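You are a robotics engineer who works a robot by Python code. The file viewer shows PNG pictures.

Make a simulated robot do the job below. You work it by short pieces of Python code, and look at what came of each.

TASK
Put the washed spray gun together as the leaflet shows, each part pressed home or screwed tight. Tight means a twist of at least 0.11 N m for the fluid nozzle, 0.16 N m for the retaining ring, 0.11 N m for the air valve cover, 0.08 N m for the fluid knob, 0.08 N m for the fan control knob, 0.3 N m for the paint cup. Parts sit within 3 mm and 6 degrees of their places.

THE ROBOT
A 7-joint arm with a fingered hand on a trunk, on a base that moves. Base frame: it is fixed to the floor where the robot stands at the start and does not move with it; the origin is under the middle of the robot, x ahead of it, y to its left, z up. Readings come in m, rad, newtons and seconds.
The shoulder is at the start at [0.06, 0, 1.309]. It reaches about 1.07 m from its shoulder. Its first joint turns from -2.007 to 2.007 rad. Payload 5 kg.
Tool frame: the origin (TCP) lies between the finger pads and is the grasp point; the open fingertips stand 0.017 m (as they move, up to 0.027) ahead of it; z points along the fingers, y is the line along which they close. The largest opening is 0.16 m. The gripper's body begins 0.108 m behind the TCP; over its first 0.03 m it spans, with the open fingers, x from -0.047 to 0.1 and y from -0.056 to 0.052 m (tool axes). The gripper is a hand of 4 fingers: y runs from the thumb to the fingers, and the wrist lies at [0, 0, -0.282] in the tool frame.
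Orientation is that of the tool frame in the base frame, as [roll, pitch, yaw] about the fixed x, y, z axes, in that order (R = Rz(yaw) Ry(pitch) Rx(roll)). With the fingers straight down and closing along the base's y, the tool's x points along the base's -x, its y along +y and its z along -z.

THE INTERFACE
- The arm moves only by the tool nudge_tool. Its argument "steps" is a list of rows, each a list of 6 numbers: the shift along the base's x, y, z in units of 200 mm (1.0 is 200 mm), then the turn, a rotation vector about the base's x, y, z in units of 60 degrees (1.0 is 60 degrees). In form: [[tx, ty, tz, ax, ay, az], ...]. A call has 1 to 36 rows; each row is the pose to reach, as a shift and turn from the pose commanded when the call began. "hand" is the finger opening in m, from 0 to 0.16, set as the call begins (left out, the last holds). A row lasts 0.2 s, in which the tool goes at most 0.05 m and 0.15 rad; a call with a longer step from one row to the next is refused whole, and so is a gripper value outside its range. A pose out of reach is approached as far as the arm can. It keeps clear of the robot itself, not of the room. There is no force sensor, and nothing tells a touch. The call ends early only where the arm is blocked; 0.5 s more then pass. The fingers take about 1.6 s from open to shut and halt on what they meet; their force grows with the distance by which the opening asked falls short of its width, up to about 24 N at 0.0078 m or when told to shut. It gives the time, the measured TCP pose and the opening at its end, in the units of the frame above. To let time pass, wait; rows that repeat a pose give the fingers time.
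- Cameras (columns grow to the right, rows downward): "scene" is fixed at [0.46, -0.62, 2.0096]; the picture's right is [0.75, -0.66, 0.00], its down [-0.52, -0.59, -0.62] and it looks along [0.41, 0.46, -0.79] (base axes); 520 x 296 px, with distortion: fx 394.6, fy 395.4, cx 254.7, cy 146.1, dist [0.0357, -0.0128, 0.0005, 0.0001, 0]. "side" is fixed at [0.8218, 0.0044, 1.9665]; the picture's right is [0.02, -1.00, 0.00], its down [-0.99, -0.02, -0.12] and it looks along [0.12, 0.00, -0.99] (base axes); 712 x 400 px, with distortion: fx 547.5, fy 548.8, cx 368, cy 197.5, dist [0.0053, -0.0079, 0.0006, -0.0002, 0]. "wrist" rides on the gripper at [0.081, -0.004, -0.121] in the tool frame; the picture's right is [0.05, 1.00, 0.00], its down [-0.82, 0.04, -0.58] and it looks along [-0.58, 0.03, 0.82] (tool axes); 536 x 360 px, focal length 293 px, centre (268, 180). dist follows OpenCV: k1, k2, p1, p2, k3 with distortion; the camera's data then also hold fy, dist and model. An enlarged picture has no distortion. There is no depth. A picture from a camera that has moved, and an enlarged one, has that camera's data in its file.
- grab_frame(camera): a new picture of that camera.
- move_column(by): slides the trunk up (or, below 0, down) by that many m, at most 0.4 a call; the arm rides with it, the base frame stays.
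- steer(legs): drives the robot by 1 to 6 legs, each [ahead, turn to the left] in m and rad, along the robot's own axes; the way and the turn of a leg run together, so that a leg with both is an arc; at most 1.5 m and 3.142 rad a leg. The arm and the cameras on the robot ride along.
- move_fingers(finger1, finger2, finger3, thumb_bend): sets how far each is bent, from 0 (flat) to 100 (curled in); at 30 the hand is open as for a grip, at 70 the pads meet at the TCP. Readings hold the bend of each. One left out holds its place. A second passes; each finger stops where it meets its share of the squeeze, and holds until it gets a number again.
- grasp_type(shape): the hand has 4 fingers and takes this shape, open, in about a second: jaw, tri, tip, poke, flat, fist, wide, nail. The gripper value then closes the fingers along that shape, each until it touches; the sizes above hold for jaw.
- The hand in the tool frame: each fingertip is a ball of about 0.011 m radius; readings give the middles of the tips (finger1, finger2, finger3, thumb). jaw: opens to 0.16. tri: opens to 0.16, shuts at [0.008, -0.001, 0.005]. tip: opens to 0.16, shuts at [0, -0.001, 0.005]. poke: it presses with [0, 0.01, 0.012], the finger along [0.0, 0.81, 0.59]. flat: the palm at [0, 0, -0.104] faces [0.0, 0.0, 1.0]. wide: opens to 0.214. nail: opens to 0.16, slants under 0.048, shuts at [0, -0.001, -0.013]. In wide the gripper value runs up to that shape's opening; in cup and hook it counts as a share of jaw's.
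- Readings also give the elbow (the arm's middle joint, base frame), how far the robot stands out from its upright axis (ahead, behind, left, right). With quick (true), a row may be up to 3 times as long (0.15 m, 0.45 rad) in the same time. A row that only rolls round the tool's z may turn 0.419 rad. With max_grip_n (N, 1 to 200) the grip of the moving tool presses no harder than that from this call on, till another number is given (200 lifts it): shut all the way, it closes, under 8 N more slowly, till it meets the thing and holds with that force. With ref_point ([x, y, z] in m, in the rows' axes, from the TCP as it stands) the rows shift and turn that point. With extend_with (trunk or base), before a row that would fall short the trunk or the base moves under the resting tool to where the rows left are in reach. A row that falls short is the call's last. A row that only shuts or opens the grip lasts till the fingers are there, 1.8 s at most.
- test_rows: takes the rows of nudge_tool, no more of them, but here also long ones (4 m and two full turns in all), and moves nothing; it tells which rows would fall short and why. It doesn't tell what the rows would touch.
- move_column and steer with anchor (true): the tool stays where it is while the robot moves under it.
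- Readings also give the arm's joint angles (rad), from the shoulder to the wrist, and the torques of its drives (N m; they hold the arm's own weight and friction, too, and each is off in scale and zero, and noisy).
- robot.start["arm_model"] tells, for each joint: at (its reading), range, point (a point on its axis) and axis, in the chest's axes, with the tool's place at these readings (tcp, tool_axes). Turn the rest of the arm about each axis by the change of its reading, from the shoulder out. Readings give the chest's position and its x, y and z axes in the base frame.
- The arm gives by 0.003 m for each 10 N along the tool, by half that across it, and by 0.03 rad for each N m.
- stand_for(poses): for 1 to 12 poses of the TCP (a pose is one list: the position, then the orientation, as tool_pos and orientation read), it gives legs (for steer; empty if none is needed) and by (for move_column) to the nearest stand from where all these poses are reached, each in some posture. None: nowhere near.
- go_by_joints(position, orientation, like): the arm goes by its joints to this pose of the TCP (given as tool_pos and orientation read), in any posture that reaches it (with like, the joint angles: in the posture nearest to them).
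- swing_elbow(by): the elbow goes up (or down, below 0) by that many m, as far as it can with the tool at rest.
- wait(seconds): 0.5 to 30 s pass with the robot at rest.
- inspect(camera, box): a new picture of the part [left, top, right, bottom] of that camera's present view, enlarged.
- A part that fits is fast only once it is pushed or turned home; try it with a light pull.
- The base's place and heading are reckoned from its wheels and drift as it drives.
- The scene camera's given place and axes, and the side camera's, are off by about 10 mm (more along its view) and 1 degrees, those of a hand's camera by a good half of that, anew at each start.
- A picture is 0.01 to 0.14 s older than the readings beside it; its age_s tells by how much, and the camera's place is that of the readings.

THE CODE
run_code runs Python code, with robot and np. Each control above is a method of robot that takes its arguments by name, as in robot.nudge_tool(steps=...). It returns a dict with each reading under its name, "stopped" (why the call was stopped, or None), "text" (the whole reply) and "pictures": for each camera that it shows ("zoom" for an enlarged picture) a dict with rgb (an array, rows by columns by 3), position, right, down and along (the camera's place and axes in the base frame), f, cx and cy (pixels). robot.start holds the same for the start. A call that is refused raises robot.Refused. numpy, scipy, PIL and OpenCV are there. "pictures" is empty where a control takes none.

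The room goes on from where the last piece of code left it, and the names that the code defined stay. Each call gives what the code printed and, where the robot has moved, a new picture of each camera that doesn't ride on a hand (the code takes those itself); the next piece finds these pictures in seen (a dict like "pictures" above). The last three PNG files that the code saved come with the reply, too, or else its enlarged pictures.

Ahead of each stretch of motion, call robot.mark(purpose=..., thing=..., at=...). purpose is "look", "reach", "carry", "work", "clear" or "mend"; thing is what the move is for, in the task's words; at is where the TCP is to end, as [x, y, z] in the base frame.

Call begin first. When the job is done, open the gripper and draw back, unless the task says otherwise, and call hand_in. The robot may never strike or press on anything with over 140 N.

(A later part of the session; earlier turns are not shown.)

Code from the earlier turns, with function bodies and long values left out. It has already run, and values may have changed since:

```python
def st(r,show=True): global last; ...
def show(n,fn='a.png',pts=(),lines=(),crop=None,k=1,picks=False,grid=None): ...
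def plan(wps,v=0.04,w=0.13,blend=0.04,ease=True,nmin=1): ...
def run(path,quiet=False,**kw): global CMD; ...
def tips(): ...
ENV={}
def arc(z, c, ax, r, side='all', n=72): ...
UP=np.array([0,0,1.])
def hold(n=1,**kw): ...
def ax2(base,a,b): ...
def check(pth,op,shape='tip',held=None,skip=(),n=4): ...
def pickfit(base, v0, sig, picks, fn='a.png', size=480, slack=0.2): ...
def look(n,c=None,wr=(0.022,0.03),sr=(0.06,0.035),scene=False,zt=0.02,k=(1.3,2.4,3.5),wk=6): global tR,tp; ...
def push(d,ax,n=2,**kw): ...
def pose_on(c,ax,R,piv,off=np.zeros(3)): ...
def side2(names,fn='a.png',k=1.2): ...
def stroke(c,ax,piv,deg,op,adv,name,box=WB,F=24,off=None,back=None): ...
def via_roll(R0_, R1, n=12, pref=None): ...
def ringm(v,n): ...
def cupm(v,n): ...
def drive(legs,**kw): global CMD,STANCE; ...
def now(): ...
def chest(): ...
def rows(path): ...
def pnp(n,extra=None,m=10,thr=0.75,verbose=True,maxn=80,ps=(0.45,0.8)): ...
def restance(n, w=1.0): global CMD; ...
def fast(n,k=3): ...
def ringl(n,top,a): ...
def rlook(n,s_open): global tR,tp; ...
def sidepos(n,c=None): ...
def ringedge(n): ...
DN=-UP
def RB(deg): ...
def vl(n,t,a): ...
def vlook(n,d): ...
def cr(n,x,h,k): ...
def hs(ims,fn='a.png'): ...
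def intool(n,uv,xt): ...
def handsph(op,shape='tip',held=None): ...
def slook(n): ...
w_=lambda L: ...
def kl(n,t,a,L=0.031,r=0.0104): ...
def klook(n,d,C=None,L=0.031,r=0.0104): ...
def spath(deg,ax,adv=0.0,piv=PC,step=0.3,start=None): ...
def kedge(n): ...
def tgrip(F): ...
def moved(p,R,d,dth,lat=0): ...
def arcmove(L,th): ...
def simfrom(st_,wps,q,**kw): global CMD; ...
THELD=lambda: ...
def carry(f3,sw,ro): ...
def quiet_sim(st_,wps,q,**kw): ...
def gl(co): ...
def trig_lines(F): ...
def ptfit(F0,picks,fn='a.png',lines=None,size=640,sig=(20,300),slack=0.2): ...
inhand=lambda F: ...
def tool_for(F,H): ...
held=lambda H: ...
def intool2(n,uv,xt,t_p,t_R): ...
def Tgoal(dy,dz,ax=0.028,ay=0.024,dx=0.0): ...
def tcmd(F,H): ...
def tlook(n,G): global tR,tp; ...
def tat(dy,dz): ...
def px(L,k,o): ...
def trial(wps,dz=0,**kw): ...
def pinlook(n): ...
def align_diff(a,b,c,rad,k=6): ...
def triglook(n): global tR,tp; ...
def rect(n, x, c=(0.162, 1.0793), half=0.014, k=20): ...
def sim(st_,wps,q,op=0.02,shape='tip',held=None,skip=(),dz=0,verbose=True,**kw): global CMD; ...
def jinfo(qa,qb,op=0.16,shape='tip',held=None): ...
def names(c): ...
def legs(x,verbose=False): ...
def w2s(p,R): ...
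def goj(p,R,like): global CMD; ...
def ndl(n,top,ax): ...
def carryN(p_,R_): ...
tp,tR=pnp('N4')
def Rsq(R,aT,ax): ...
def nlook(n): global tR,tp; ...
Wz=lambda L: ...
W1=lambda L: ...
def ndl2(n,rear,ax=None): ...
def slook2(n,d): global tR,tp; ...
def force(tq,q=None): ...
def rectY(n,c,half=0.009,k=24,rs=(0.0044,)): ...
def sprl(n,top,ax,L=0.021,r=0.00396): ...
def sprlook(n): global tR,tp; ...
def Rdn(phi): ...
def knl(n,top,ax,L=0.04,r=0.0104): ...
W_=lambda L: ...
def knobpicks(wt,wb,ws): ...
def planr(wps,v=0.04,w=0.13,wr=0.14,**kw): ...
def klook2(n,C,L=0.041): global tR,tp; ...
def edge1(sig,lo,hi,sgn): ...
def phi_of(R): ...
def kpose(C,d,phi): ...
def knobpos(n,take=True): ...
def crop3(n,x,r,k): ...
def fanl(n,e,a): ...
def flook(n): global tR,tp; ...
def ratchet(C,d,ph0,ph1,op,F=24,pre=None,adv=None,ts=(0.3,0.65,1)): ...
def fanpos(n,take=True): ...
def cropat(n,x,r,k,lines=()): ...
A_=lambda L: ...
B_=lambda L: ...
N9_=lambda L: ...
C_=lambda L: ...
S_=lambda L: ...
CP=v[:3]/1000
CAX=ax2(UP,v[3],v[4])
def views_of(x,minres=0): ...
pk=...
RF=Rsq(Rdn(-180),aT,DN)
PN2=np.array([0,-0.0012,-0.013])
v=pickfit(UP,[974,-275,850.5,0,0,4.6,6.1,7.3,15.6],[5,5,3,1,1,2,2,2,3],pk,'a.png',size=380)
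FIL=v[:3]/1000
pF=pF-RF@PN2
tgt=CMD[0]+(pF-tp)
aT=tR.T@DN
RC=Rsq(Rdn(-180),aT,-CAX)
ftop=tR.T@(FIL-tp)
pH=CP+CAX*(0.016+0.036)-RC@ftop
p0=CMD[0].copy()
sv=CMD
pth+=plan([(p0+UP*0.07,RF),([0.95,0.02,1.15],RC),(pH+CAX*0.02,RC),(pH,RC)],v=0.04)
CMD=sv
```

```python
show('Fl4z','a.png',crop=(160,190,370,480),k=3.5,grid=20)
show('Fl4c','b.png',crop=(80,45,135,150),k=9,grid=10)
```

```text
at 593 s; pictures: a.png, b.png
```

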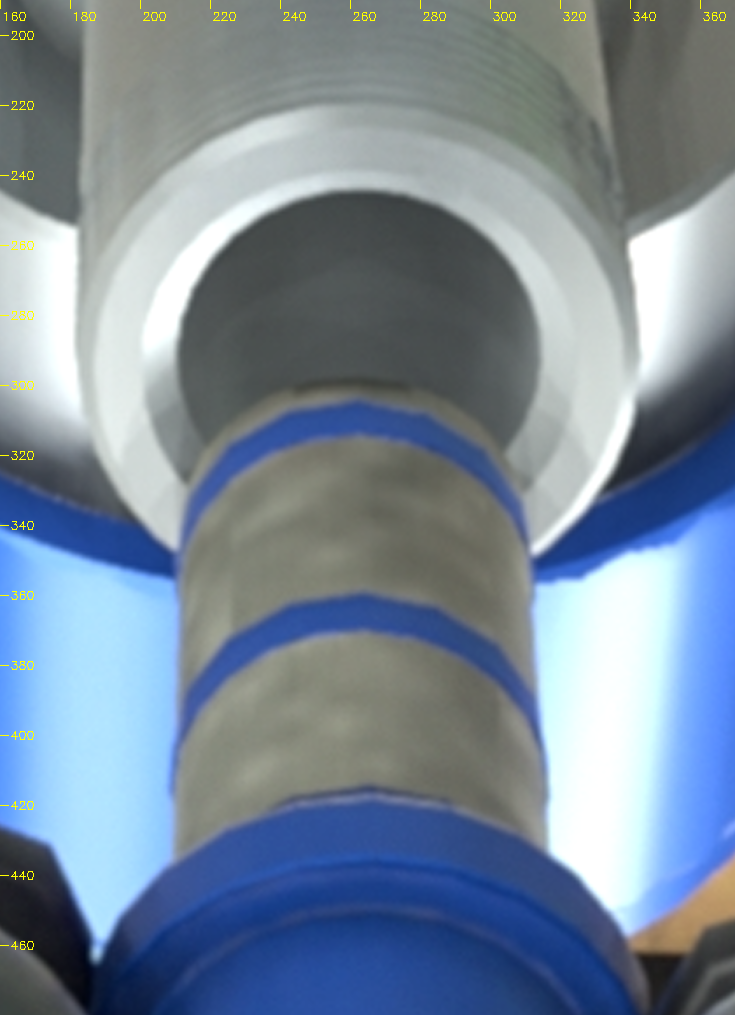

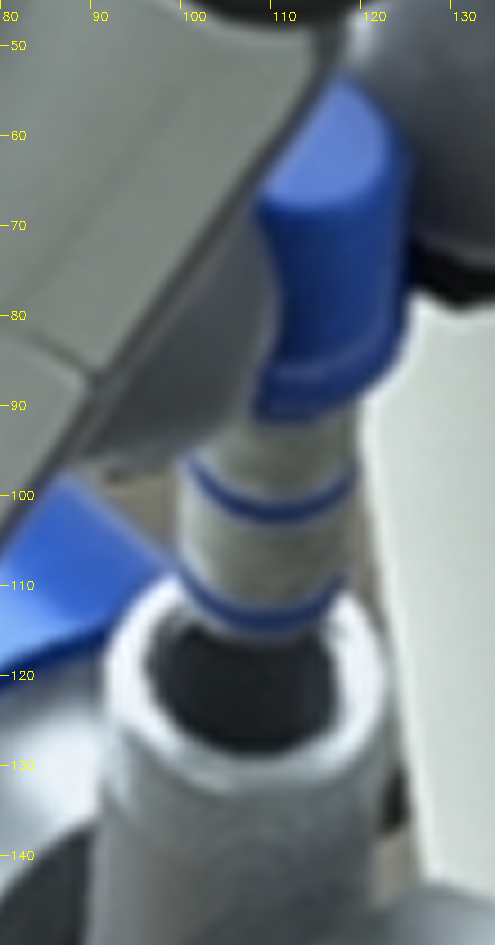

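```python
o=(160,190); oc=(80,45)
pkp={'Fl4z':(1,[(lambda v:('a',0,v[5]),px([(142,355),(578,365),(360,168),(200,232),(520,235)],3.5,o)),(lambda v:('a',v[5]-v[6],v[6]),px([(178,350),(542,355),(360,188),(232,237),(488,237)],3.5,o)),(lambda v:('s',2,20,v[7]),px([(77,330),(84,60),(638,330),(606,60)],3.5,o))]),
     'Fl4c':(1,[(lambda v:('a',0,v[5]),px([(140,670),(245,758),(350,680)],9,oc)),(lambda v:('s',2,20,v[7]),px([(103,700),(88,900),(388,690),(372,860)],9,oc))])}
vp=pickfit(CAX,list(CP*1000)+[0,0,6.3,5.3,8.25],[1,1,0.7,0.7,0.7,1,1,1],pkp,'a.png',size=400)
print(CP*1000)
f0=(tp+tR@ftop)*1000
pkf={'Fl4z':(1,[(lambda v:('a',0,4.54),px([(282,788),(414,788),(348,727)],1.3,(0,0))),(lambda v:('a',1.2,6.0),px([(348,847),(300,833),(398,833)],1.3,(0,0))),(lambda v:('a',16,7.3),px([(370,795),(240,820),(500,822),(130,905),(600,900)],3.5,o)),
     (lambda v:('a',v[6],v[5]),px([(362,593),(250,622),(470,620),(185,700),(535,700)],3.5,o)),(lambda v:('a',v[7],v[5]),px([(360,400),(250,425),(470,428),(190,505),(525,510)],3.5,o)),(lambda v:('s',18,36,v[5]-0.1),px([(175,850),(177,600),(548,830),(535,600)],3.5,o))]),
     'Fl4c':(1,[(lambda v:('a',v[6],v[5]),px([(272,526),(205,500),(340,500)],9,oc)),(lambda v:('a',v[7],v[5]),px([(262,631),(197,603),(328,608)],9,oc)),(lambda v:('a',16,7.3),px([(290,424),(380,385)],9,oc)),(lambda v:('a',0,4.54),px([(310,205),(385,150)],9,oc))])}
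vf=pickfit(CAX,list(f0)+[0,0,5,28,40],[0.5,0.5,0.7,3,3,1,5,5],pkf,'b.png',size=500)
print(f0)
af=ax2(CAX,vf[3],vf[4]); tipF=vf[:3]-af*(vf[7]+2); d=tipF-vp[:3]; print('tip-port',d,'along',d@CAX,'lateral',d-(d@CAX)*CAX, af,CAX)
```

```text
fit [ 941.22  176.39 1103.41    0.03    0.      6.51    5.44    8.45] sd [0.08 0.43 0.49 0.68 0.7  0.05 0.05 0.05] slack [-0.01 -0.03 -0.33 -0.29] 
 res [-0.1  0.   0.7  0.3 -0.4 -0.2  0.5  0.  -0.4 -0.2  0.  -0.3 -0.6  0.5 -0.2 -0.9 -0.9 -0.  -0.1  0.3  0.2]
[ 941.4108  176.8288 1103.7594]
fit [ 942.09  163.27 1154.34    7.23    5.44    5.03   30.26   41.23] sd [0.1  0.27 0.23 2.07 4.29 0.03 0.18 0.26] slack [-0.01 -0.03 -0.3  -0.28] 
 res [-3.9 -6.1 -4.7  2.4 -0.5  0.2  1.4  1.5  0.7  0.1 -1.4 -0.4  0.3  0.5 -0.3 -0.6 -0.8  0.4  1.5 -1.3  0.1 -0.1 -0.6 -0.6  0.8  0.   0.5 -0.4 -0.2 -0.  -0.4
  0.9 -0.3 -1.   0.3]
[ 941.6982  163.6255 1154.2275]
tip-port [ 0.4348 -2.3695  9.0533] along 9.35948027740928 lateral [0.4066 0.0054 0.0002] [ 0.0102 -0.2485  0.9686] [ 0.003  -0.2537  0.9673]
at 593 s; pictures: a.png, b.png
```

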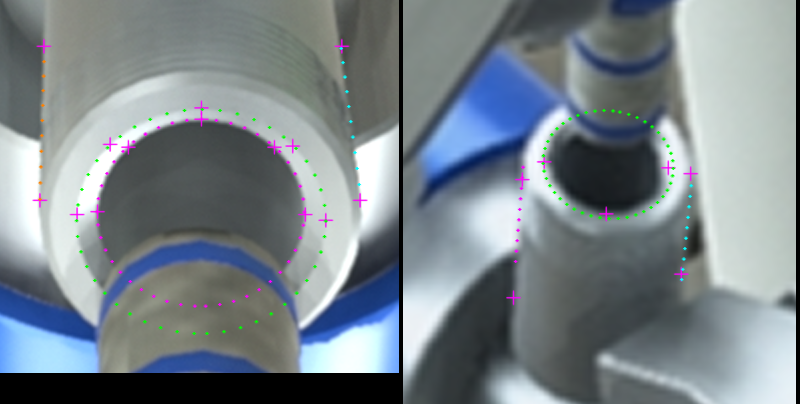

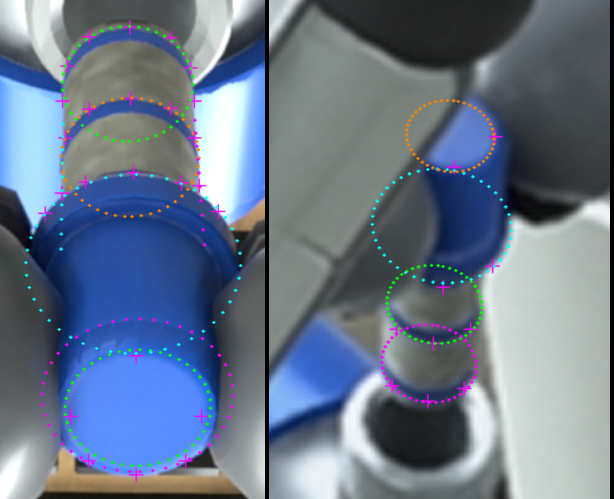

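```python
gap=(vf[:3]-vp[:3])@CAX-16; print(gap)
p0=CMD[0].copy(); dx=np.array([-0.0005,0,0])
robot.mark(purpose='carry',thing='paint filter',at=list(p0+dx-CAX*gap/1000))
pth=plan([(p0+dx-CAX*0.005,RC),(p0+dx-CAX*(gap-5)/1000,RC)],v=0.004,blend=0.002)
run(pth); tips(); tq0=np.array(last['joint torques']); print(tq0)
look('Fl5',c=CP+CAX*0.01,wr=(0.025,0.03),sr=None,scene=True)
```

```text
36.588104832794485
t 594.7 stop None pos [0.9392, 0.1729, 1.1063] dev mm [ 0.2 -0.1 -0.5] mrad [-2.4  3.   0. ] open 0.0075 q [-0.473, 0.752, -0.604, 1.566, 0.367, 1.328, 2.325] cz 1.3088
tips [[0.0294, 0.1079, -0.0002], [0.0, 0.0119, -0.0118], [-0.0302, 0.0939, 0.0038], [-0.0001, -0.0182, -0.0151]] bend [15.0, 74.0, 27.0, 58.0] open 0.0075
[ -0.03 -26.12  -7.28  -7.94  -0.02   0.54  -0.05]
Fl5 matches 46 vis-meas [ 0.05 -0.02 -0.01 -0.04 -0.87 -0.41] vis-cmd [-0.3  -0.54  0.16] [-2.2  2.5  0.8]
at 595 s; pictures: scene, side, z.png, a.png, c.png
```

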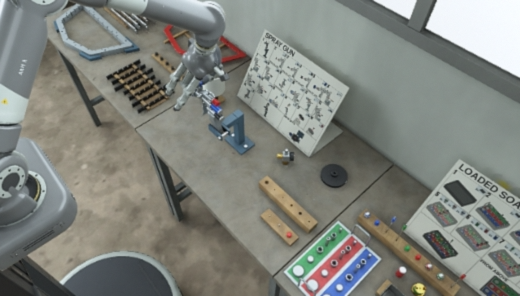

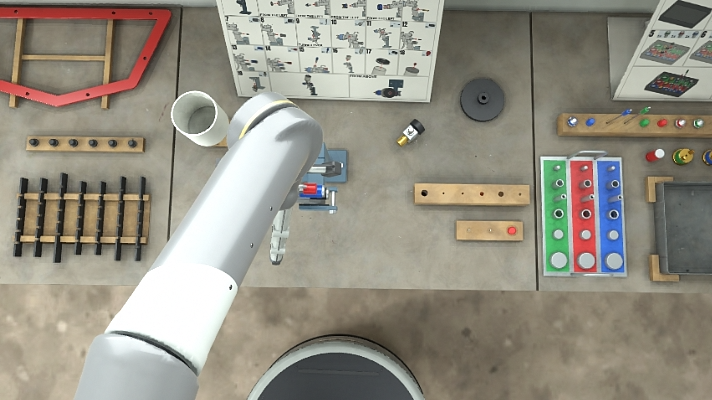

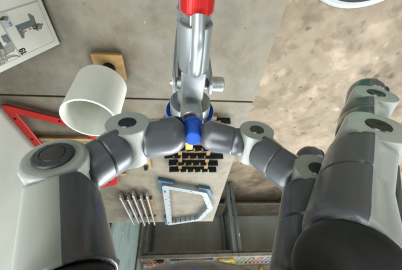

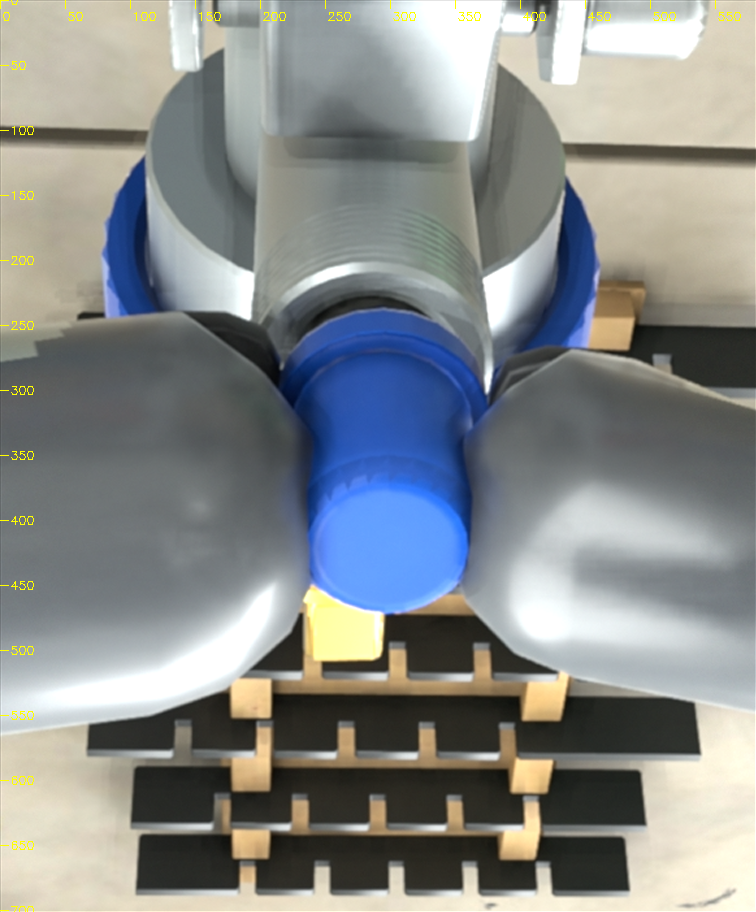

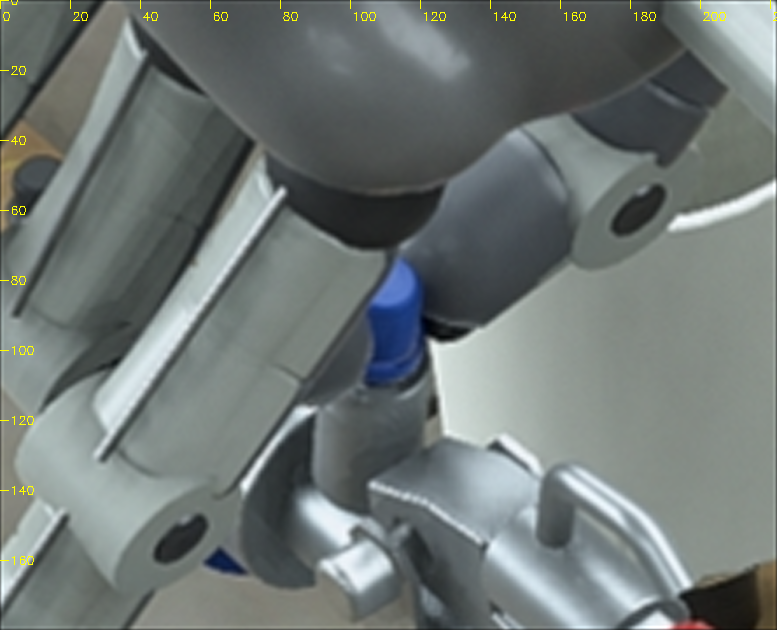

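```python
robot.mark(purpose='work',thing='paint filter',at=list(CMD[0]-CAX*0.007))
push(6.5,-CAX,3,max_grip_n=14); tips(); print(force(np.array(last['joint torques'])-tq0))
look('Fl6',c=CP+CAX*0.005,wr=(0.02,0.025),sr=None,scene=True,k=(1.7,2.4,3.5))
print('flange gap by tool',((tp+tR@ftop)-vp[:3]/1000)@CAX*1000-16)
```

```text
t 595.4 stop None pos [0.94, 0.1753, 1.1033] dev mm [1.  0.6 2.8] mrad [-3.4 -0.9  0. ] open 0.0073 q [-0.473, 0.757, -0.602, 1.566, 0.374, 1.318, 2.327] cz 1.3089
tips [[0.0294, 0.1079, -0.0002], [0.0, 0.0119, -0.0118], [-0.0302, 0.0939, 0.0038], [-0.0001, -0.0182, -0.0151]] bend [15.0, 74.0, 27.0, 58.0] open 0.0073
(array([-1.1, -0.3, -4.1]), array([-0.02,  0.01, -0.09,  0.04,  0.17,  0.04, -0.01]))
Fl6 matches 47 vis-meas [-0.85 -0.14 -0.58 -0.12  0.67  0.23] vis-cmd [ 0.13 -0.81  2.81] [-3.5 -0.2  0.9]
flange gap by tool 1.0578252061974673
at 595 s; pictures: scene, side, z.png, a.png, c.png
```

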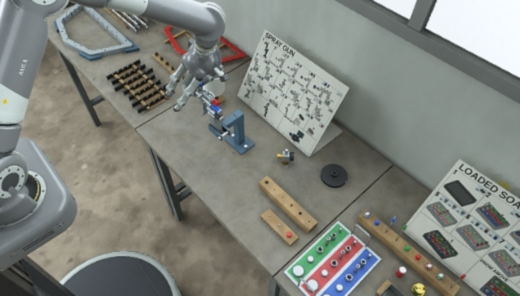

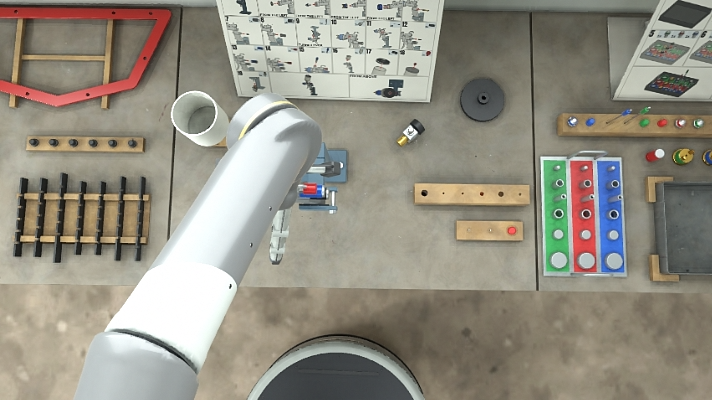

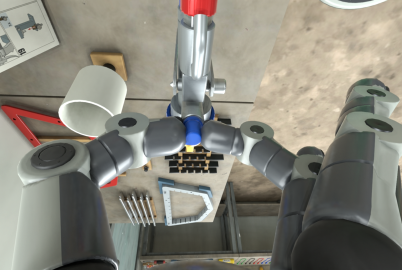

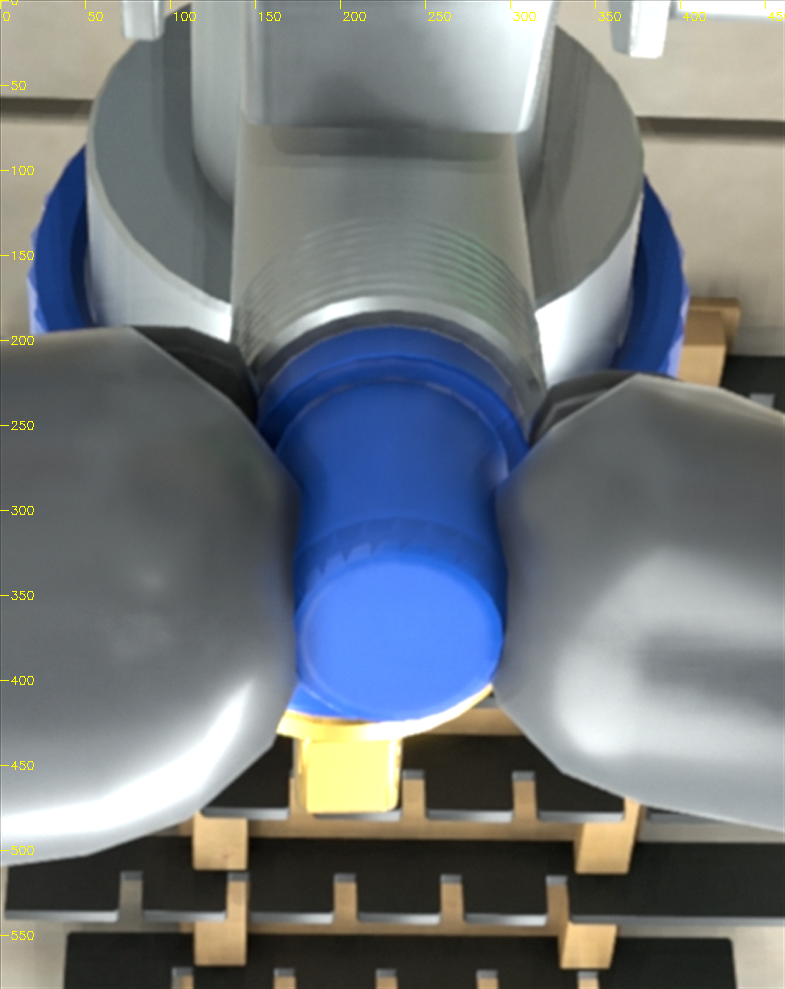

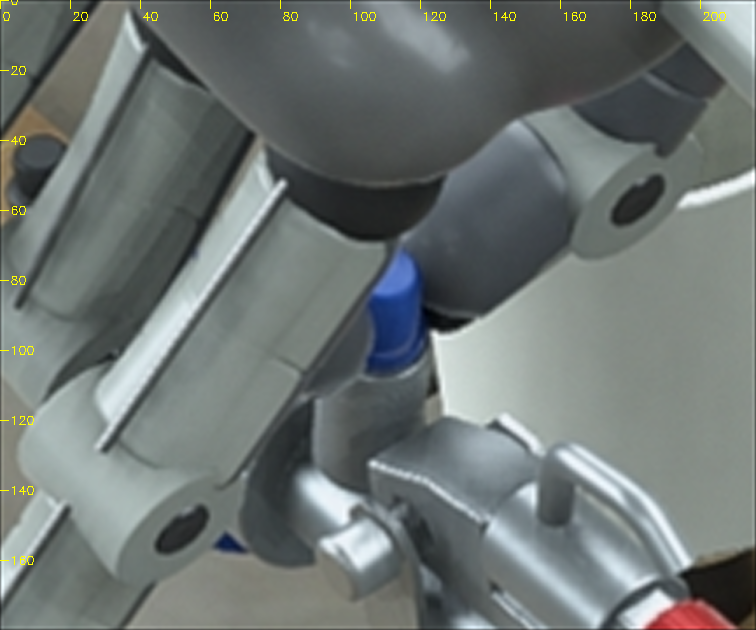

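```python
push(2.7,-CAX,2); tips(); print(force(np.array(last['joint torques'])-tq0))
look('Fl7',c=CP+CAX*0.005,wr=(0.02,0.025),sr=None,scene=False,k=(1.7,2.4,3.5))
print('flange gap by tool',((tp+tR@ftop)-vp[:3]/1000)@CAX*1000-16)
CP2=vp[:3]/1000
ims=[cropat(n,CP2+CAX*0.002+np.array([0,-0.005,0]),[100,70],4,lines=[arc(n,CP2,CAX,0.0073,n=60)]) for n in('Fl6z','Fl7z')]; hs(ims,'b.png')
```

```text
t 596.0 stop None pos [0.9402, 0.1754, 1.1029] dev mm [1.2 0.  5. ] mrad [-3.4 -2.9 -0.5] open 0.0079 q [-0.473, 0.759, -0.602, 1.564, 0.377, 1.316, 2.328] cz 1.3083
tips [[0.0294, 0.1079, -0.0002], [0.0, 0.0119, -0.0118], [-0.0302, 0.0939, 0.0038], [-0.0001, -0.0182, -0.0151]] bend [15.0, 74.0, 27.0, 58.0] open 0.0079
(array([  2.4,   1.4, -10.7]), array([ 0.21,  0.02,  0.11, -0.04,  0.13,  0.17,  0.01]))
Fl7 matches 48 vis-meas [-0.41 -0.51  0.58  0.34  0.4  -0.27] vis-cmd [ 0.22 -1.19  5.09] [-4.3 -2.3  0.1]
flange gap by tool 0.6644861560799491
Fl6z origin [134. 156.]
Fl7z origin [135. 157.]
at 596 s; pictures: scene, side, z.png, a.png, b.png
```

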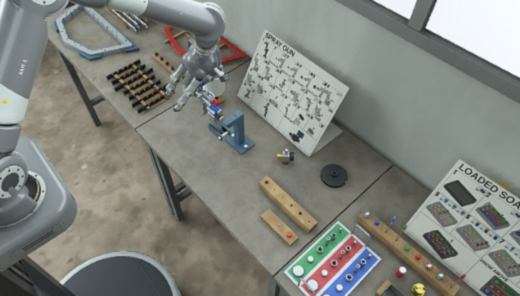

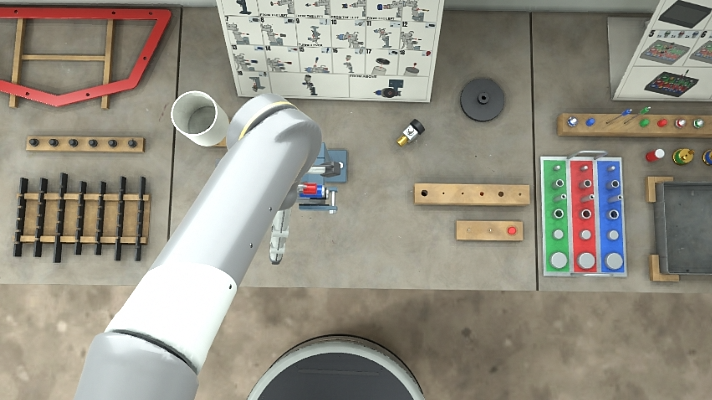

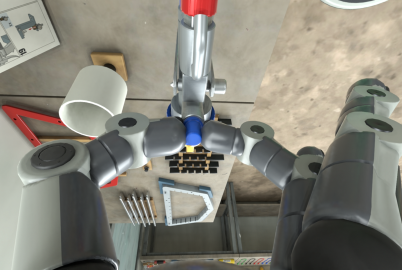

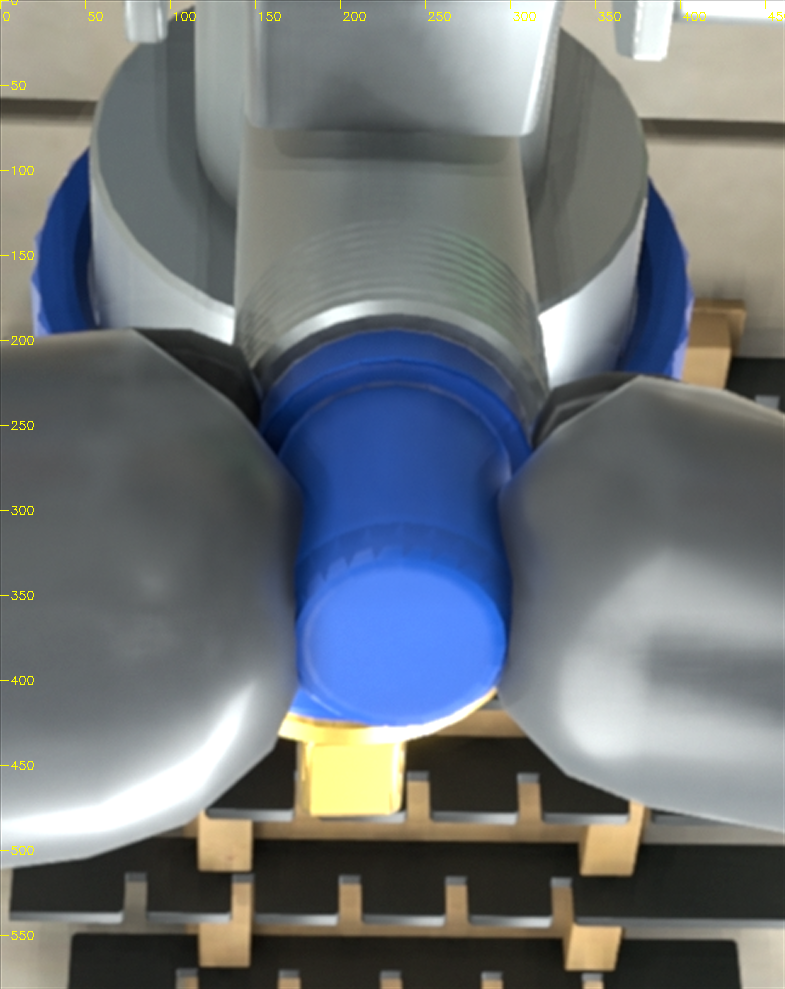

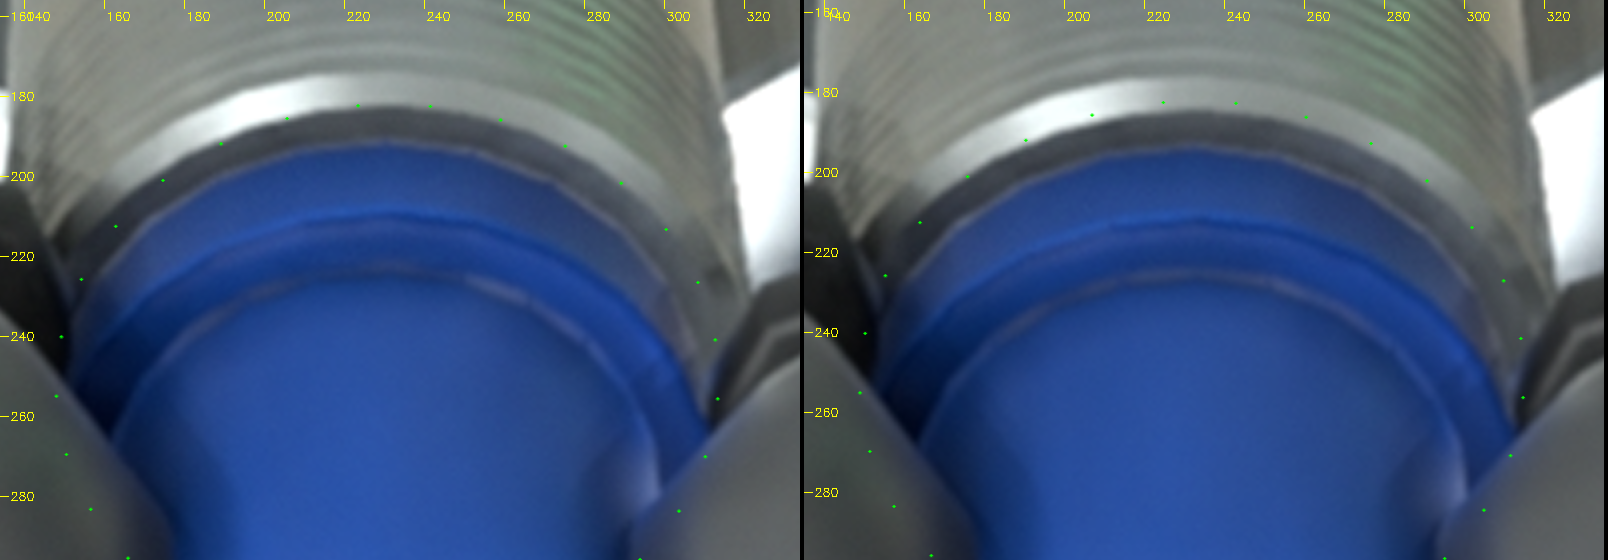

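```python
push(6.6,CAX,3); tips(); print(force(np.array(last['joint torques'])-tq0))
look('Fl8',c=CP+CAX*0.005,wr=(0.02,0.025),sr=None,scene=False,k=(1.7,2.4,3.5))
print('flange gap by tool',((tp+tR@ftop)-vp[:3]/1000)@CAX*1000-16)
ims=[cropat(n,CP2+CAX*0.002+np.array([0,-0.005,0]),[100,70],4) for n in('Fl7z','Fl8z')]; hs(ims,'b.png')
```

```text
t 597.0 stop None pos [0.9399, 0.1752, 1.1037] dev mm [ 0.9  1.5 -0.6] mrad [-3.4  1.  -0.5] open 0.0064 q [-0.473, 0.757, -0.602, 1.564, 0.372, 1.323, 2.327] cz 1.3095
tips [[0.0294, 0.1079, -0.0002], [0.0, 0.0119, -0.0118], [-0.0302, 0.0939, 0.0038], [-0.0002, -0.018, -0.013]] bend [15.0, 74.0, 27.0, 58.0] open 0.0064
(array([-0.8, -2. ,  4.2]), array([ 0.3 , -0.06,  0.29,  0.  ,  0.03,  0.02, -0.08]))
Fl8 matches 48 vis-meas [-0.31 -0.72 -0.07 -0.39 -0.11  0.74] vis-cmd [ 0.13  0.15 -0.62] [-3.7  2.   1. ]
flange gap by tool 1.3928934396764454
Fl7z origin [135. 157.]
Fl8z origin [134. 154.]
at 597 s; pictures: scene, side, z.png, a.png, b.png
```

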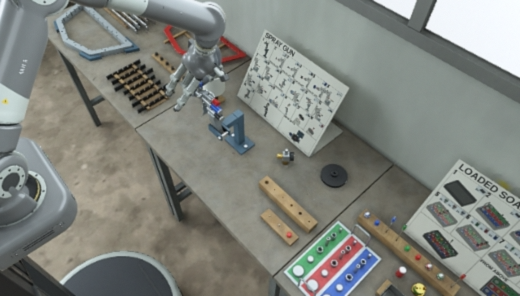

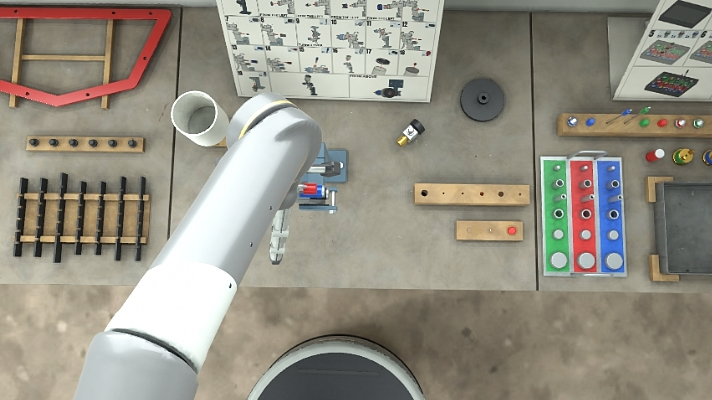

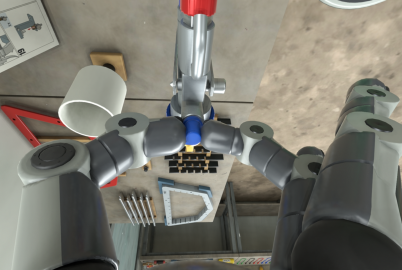

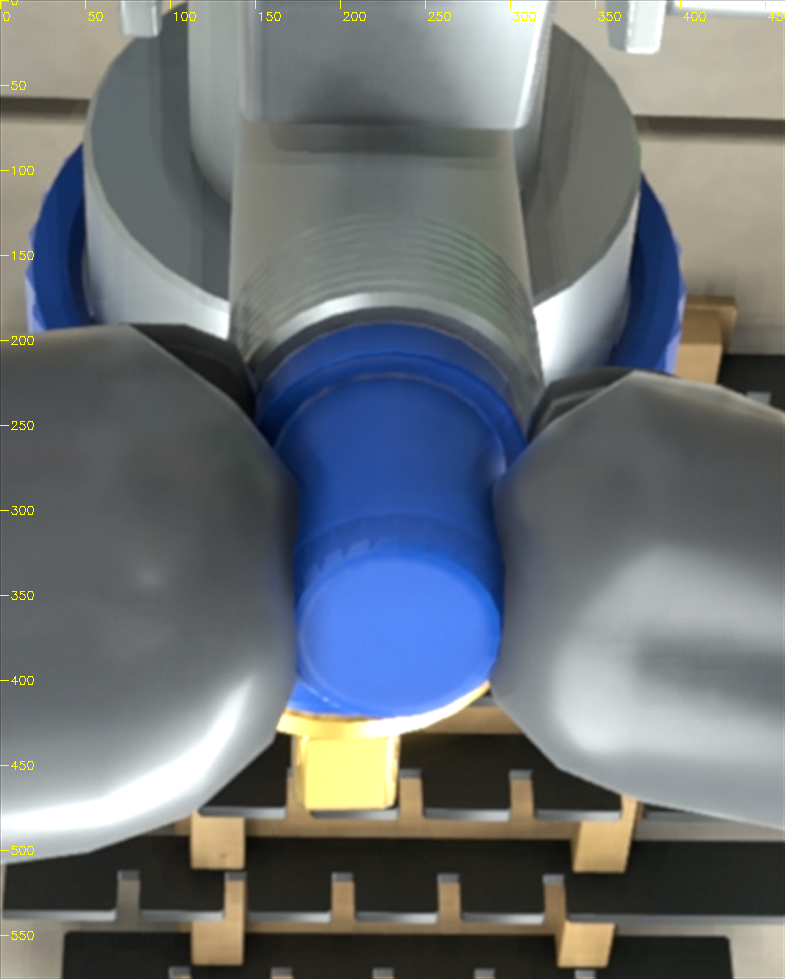

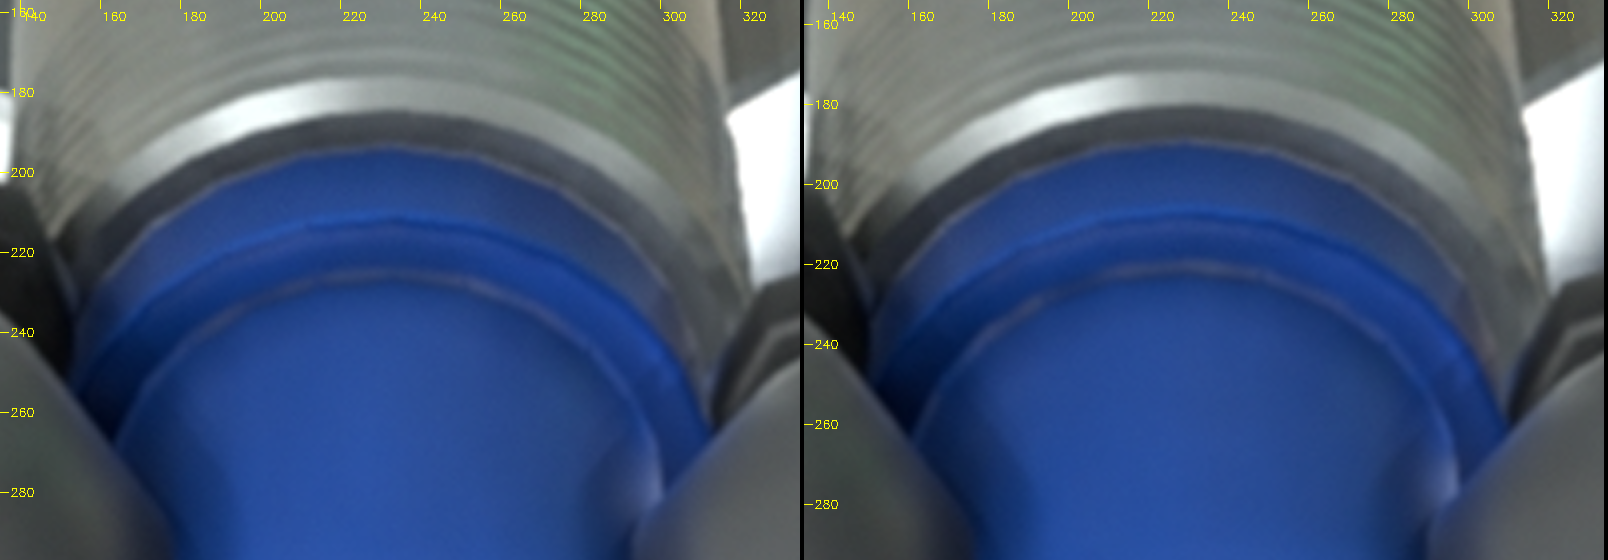

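```python
push(0.9,CAX,1); tips(); print(force(np.array(last['joint torques'])-tq0))
look('Fl9',c=CP+CAX*0.005,wr=(0.02,0.025),sr=None,scene=False,k=(1.0,2.4,3.5))
print('flange gap by tool',((tp+tR@ftop)-vp[:3]/1000)@CAX*1000-16)
ims=[cropat(n,CP2+CAX*0.002+np.array([0,-0.005,0]),[100,70],4) for n in('Fl8z','Fl9z')]; hs(ims,'b.png')
```

```text
t 597.6 stop None pos [0.9384, 0.1733, 1.1067] dev mm [-0.6 -0.2  1.5] mrad [-1.4  0.1 -0.7] open 0.0063 q [-0.473, 0.754, -0.604, 1.566, 0.368, 1.326, 2.327] cz 1.3096
tips [[0.0294, 0.1079, -0.0002], [0.0, 0.0119, -0.0118], [-0.0302, 0.0939, 0.0038], [-0.0002, -0.018, -0.013]] bend [15.0, 74.0, 27.0, 58.0] open 0.0063
(array([ 2.1, -0.1,  0.4]), array([ 0.27,  0.06,  0.23, -0.17, -0.13,  0.28, -0.05]))
Fl9 matches 47 vis-meas [-0.37 -0.15 -0.48 -0.57  0.35  0.99] vis-cmd [-0.54 -0.91  0.64] [-2.   1.4  0.1]
flange gap by tool 3.781263349753811
Fl8z origin [134. 154.]
Fl9z origin [131. 152.]
at 598 s; pictures: scene, side, z.png, a.png, b.png
```

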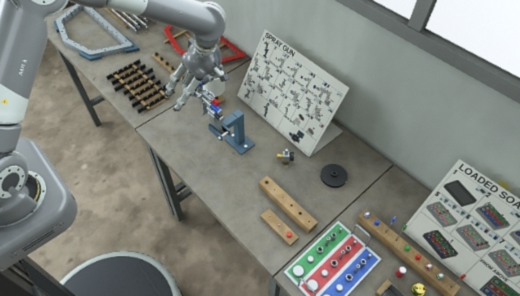

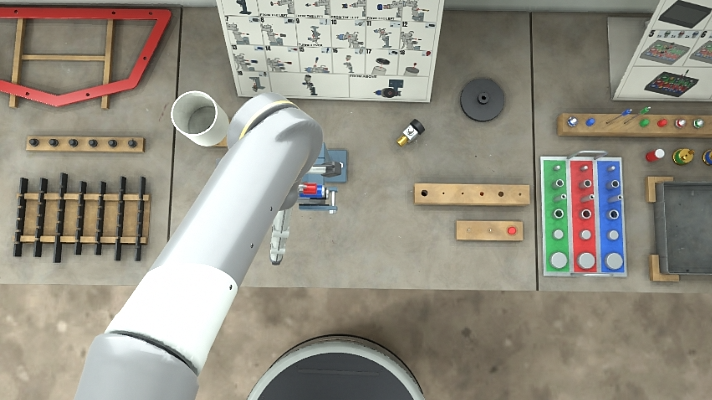

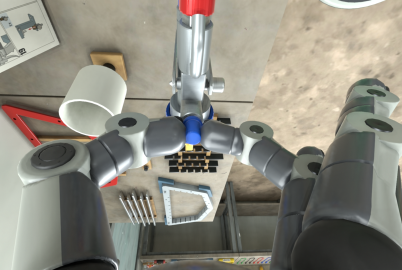

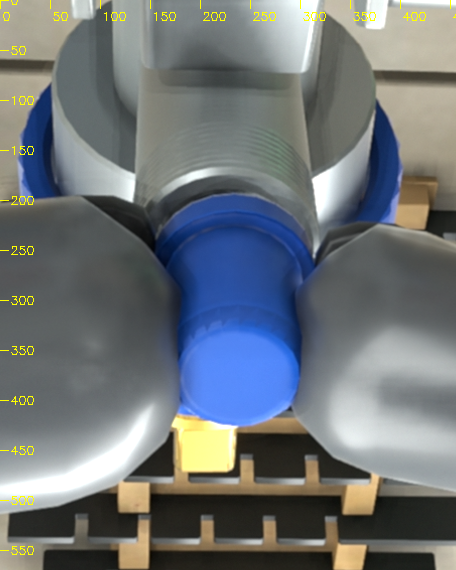

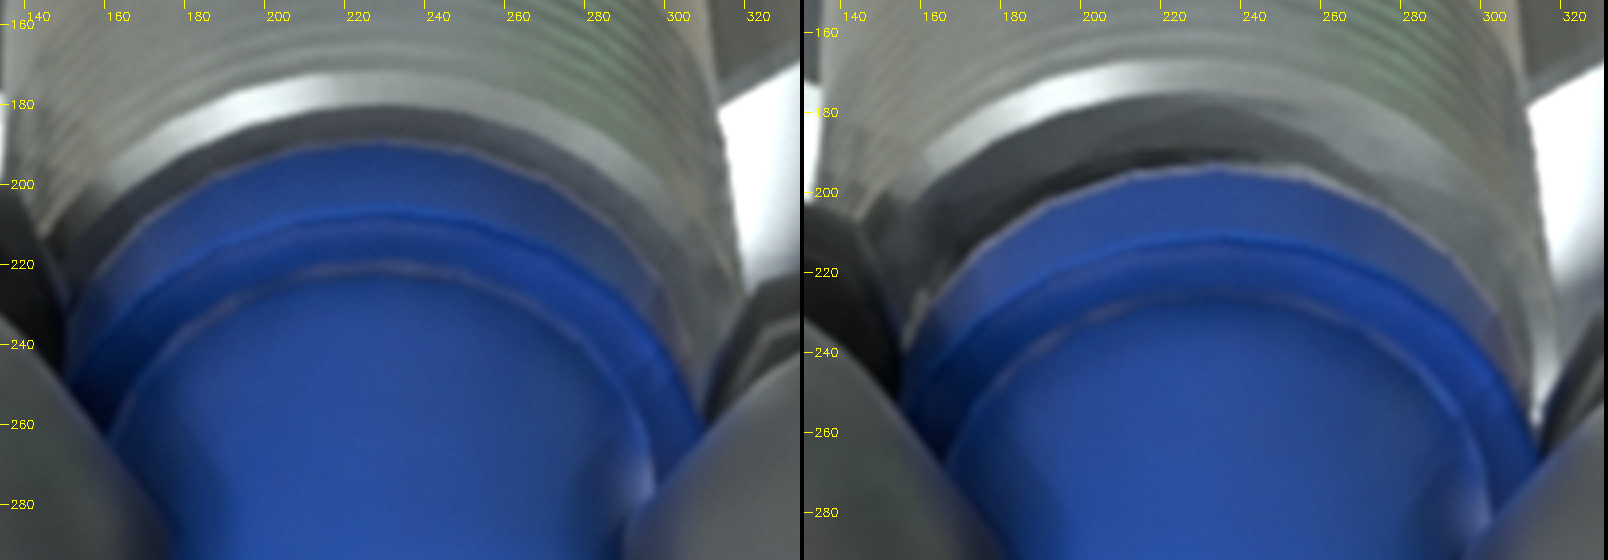

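```python
p0=CMD[0].copy()
robot.mark(purpose='work',thing='paint filter',at=list(p0-CAX*0.004))
run([(p0-CAX*d/1000,RC) for d in(2.5,5,7.3,7.3,7.3,4.5)]); tips(); print(force(np.array(last['joint torques'])-tq0))
look('Fl10',c=CP+CAX*0.005,wr=(0.02,0.025),sr=None,scene=False,k=(1.0,2.4,3.5))
print('flange gap by tool',((tp+tR@ftop)-vp[:3]/1000)@CAX*1000-16)
ims=[cropat(n,CP2+CAX*0.002+np.array([0,-0.005,0]),[100,70],4) for n in('Fl8z','Fl10z')]; hs(ims,'b.png')
```

```text
t 599.0 stop None pos [0.9395, 0.1735, 1.1028] dev mm [ 0.5 -1.1  2. ] mrad [-3.4 -2.9  0.5] open 0.0075 q [-0.475, 0.757, -0.602, 1.566, 0.374, 1.318, 2.327] cz 1.3095
tips [[0.0294, 0.1079, -0.0002], [0.0, 0.0119, -0.0118], [-0.0302, 0.0939, 0.0038], [0.0005, -0.0182, -0.0146]] bend [15.0, 74.0, 27.0, 58.0] open 0.0075
(array([-0.2,  0.3, -2.3]), array([-0.16, -0.01, -0.14,  0.06,  0.04, -0.1 , -0.03]))
Fl10 matches 47 vis-meas [-0.49  0.48 -0.1   0.38  0.63 -0.33] vis-cmd [ 0.12 -0.85  2.3 ] [-3.4 -1.5  0.2]
flange gap by tool 0.8806442919592712
Fl8z origin [134. 154.]
Fl10z origin [134. 153.]
at 599 s; pictures: scene, side, z.png, a.png, b.png
```

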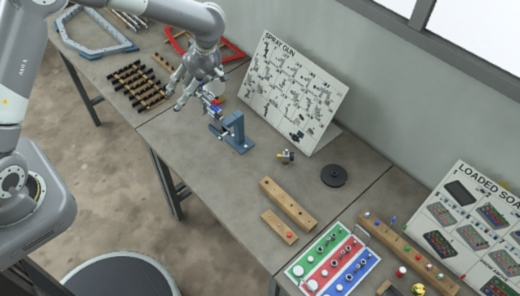

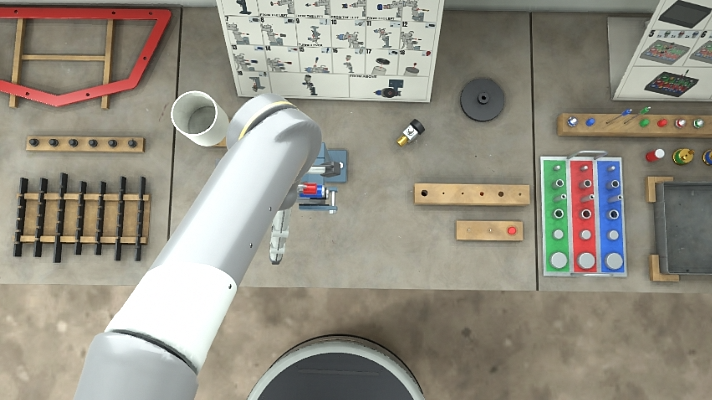

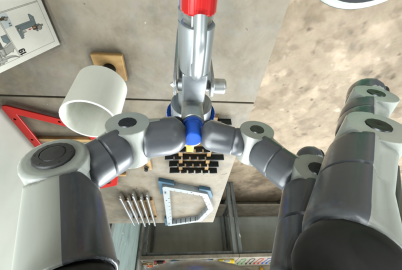

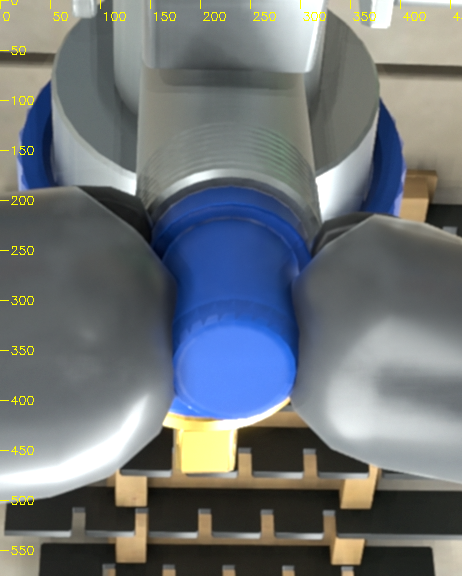

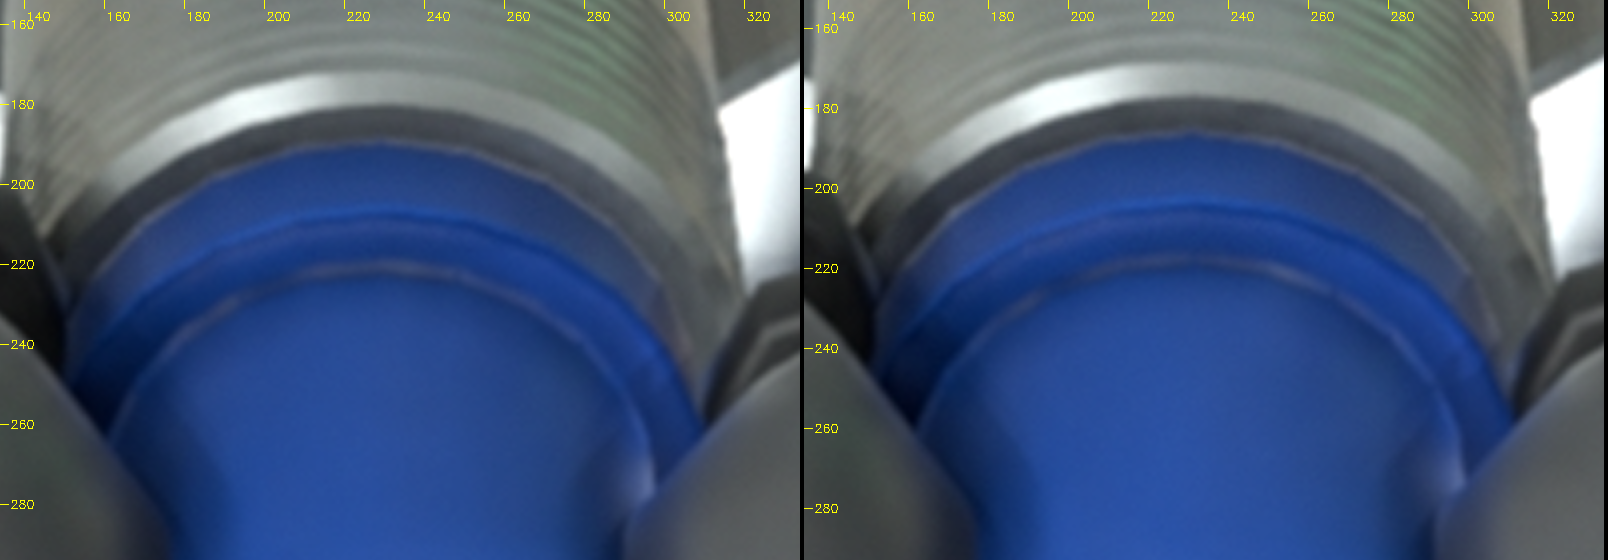

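```python
robot.mark(purpose='clear',thing='paint filter',at=list(CMD[0]+CAX*0.03))
p0=CMD[0].copy()
run([(p0+CAX*0.001,RC)],hand=0.032); tips()
look('Fl11',c=CP+CAX*0.005,wr=(0.02,0.025),sr=None,scene=True,k=(1.7,2.4,3.5))
ims=[cropat(n,CP2+CAX*0.002+np.array([0,-0.005,0]),[100,70],4) for n in('Fl10z','Fl11z')]; hs(ims,'b.png')
```

```text
t 599.7 stop None pos [0.9399, 0.174, 1.1013] dev mm [ 0.9 -0.4 -0.5] mrad [-2.4  3.9  1.3] open 0.011 q [-0.473, 0.759, -0.602, 1.564, 0.374, 1.321, 2.327] cz 1.3095
tips [[0.0294, 0.1079, -0.0002], [0.0001, 0.0137, -0.0113], [-0.0302, 0.0939, 0.0038], [-0.0002, -0.0199, -0.0149]] bend [15.0, 73.0, 27.0, 56.0] open 0.011
Fl11 matches 48 vis-meas [-0.47  0.11  0.18  0.36 -0.73 -0.24] vis-cmd [ 0.32 -0.47  0.35] [-2.8  3.   0.9]
Fl10z origin [134. 153.]
Fl11z origin [137. 155.]
at 600 s; pictures: scene, side, a.png, c.png, b.png
```

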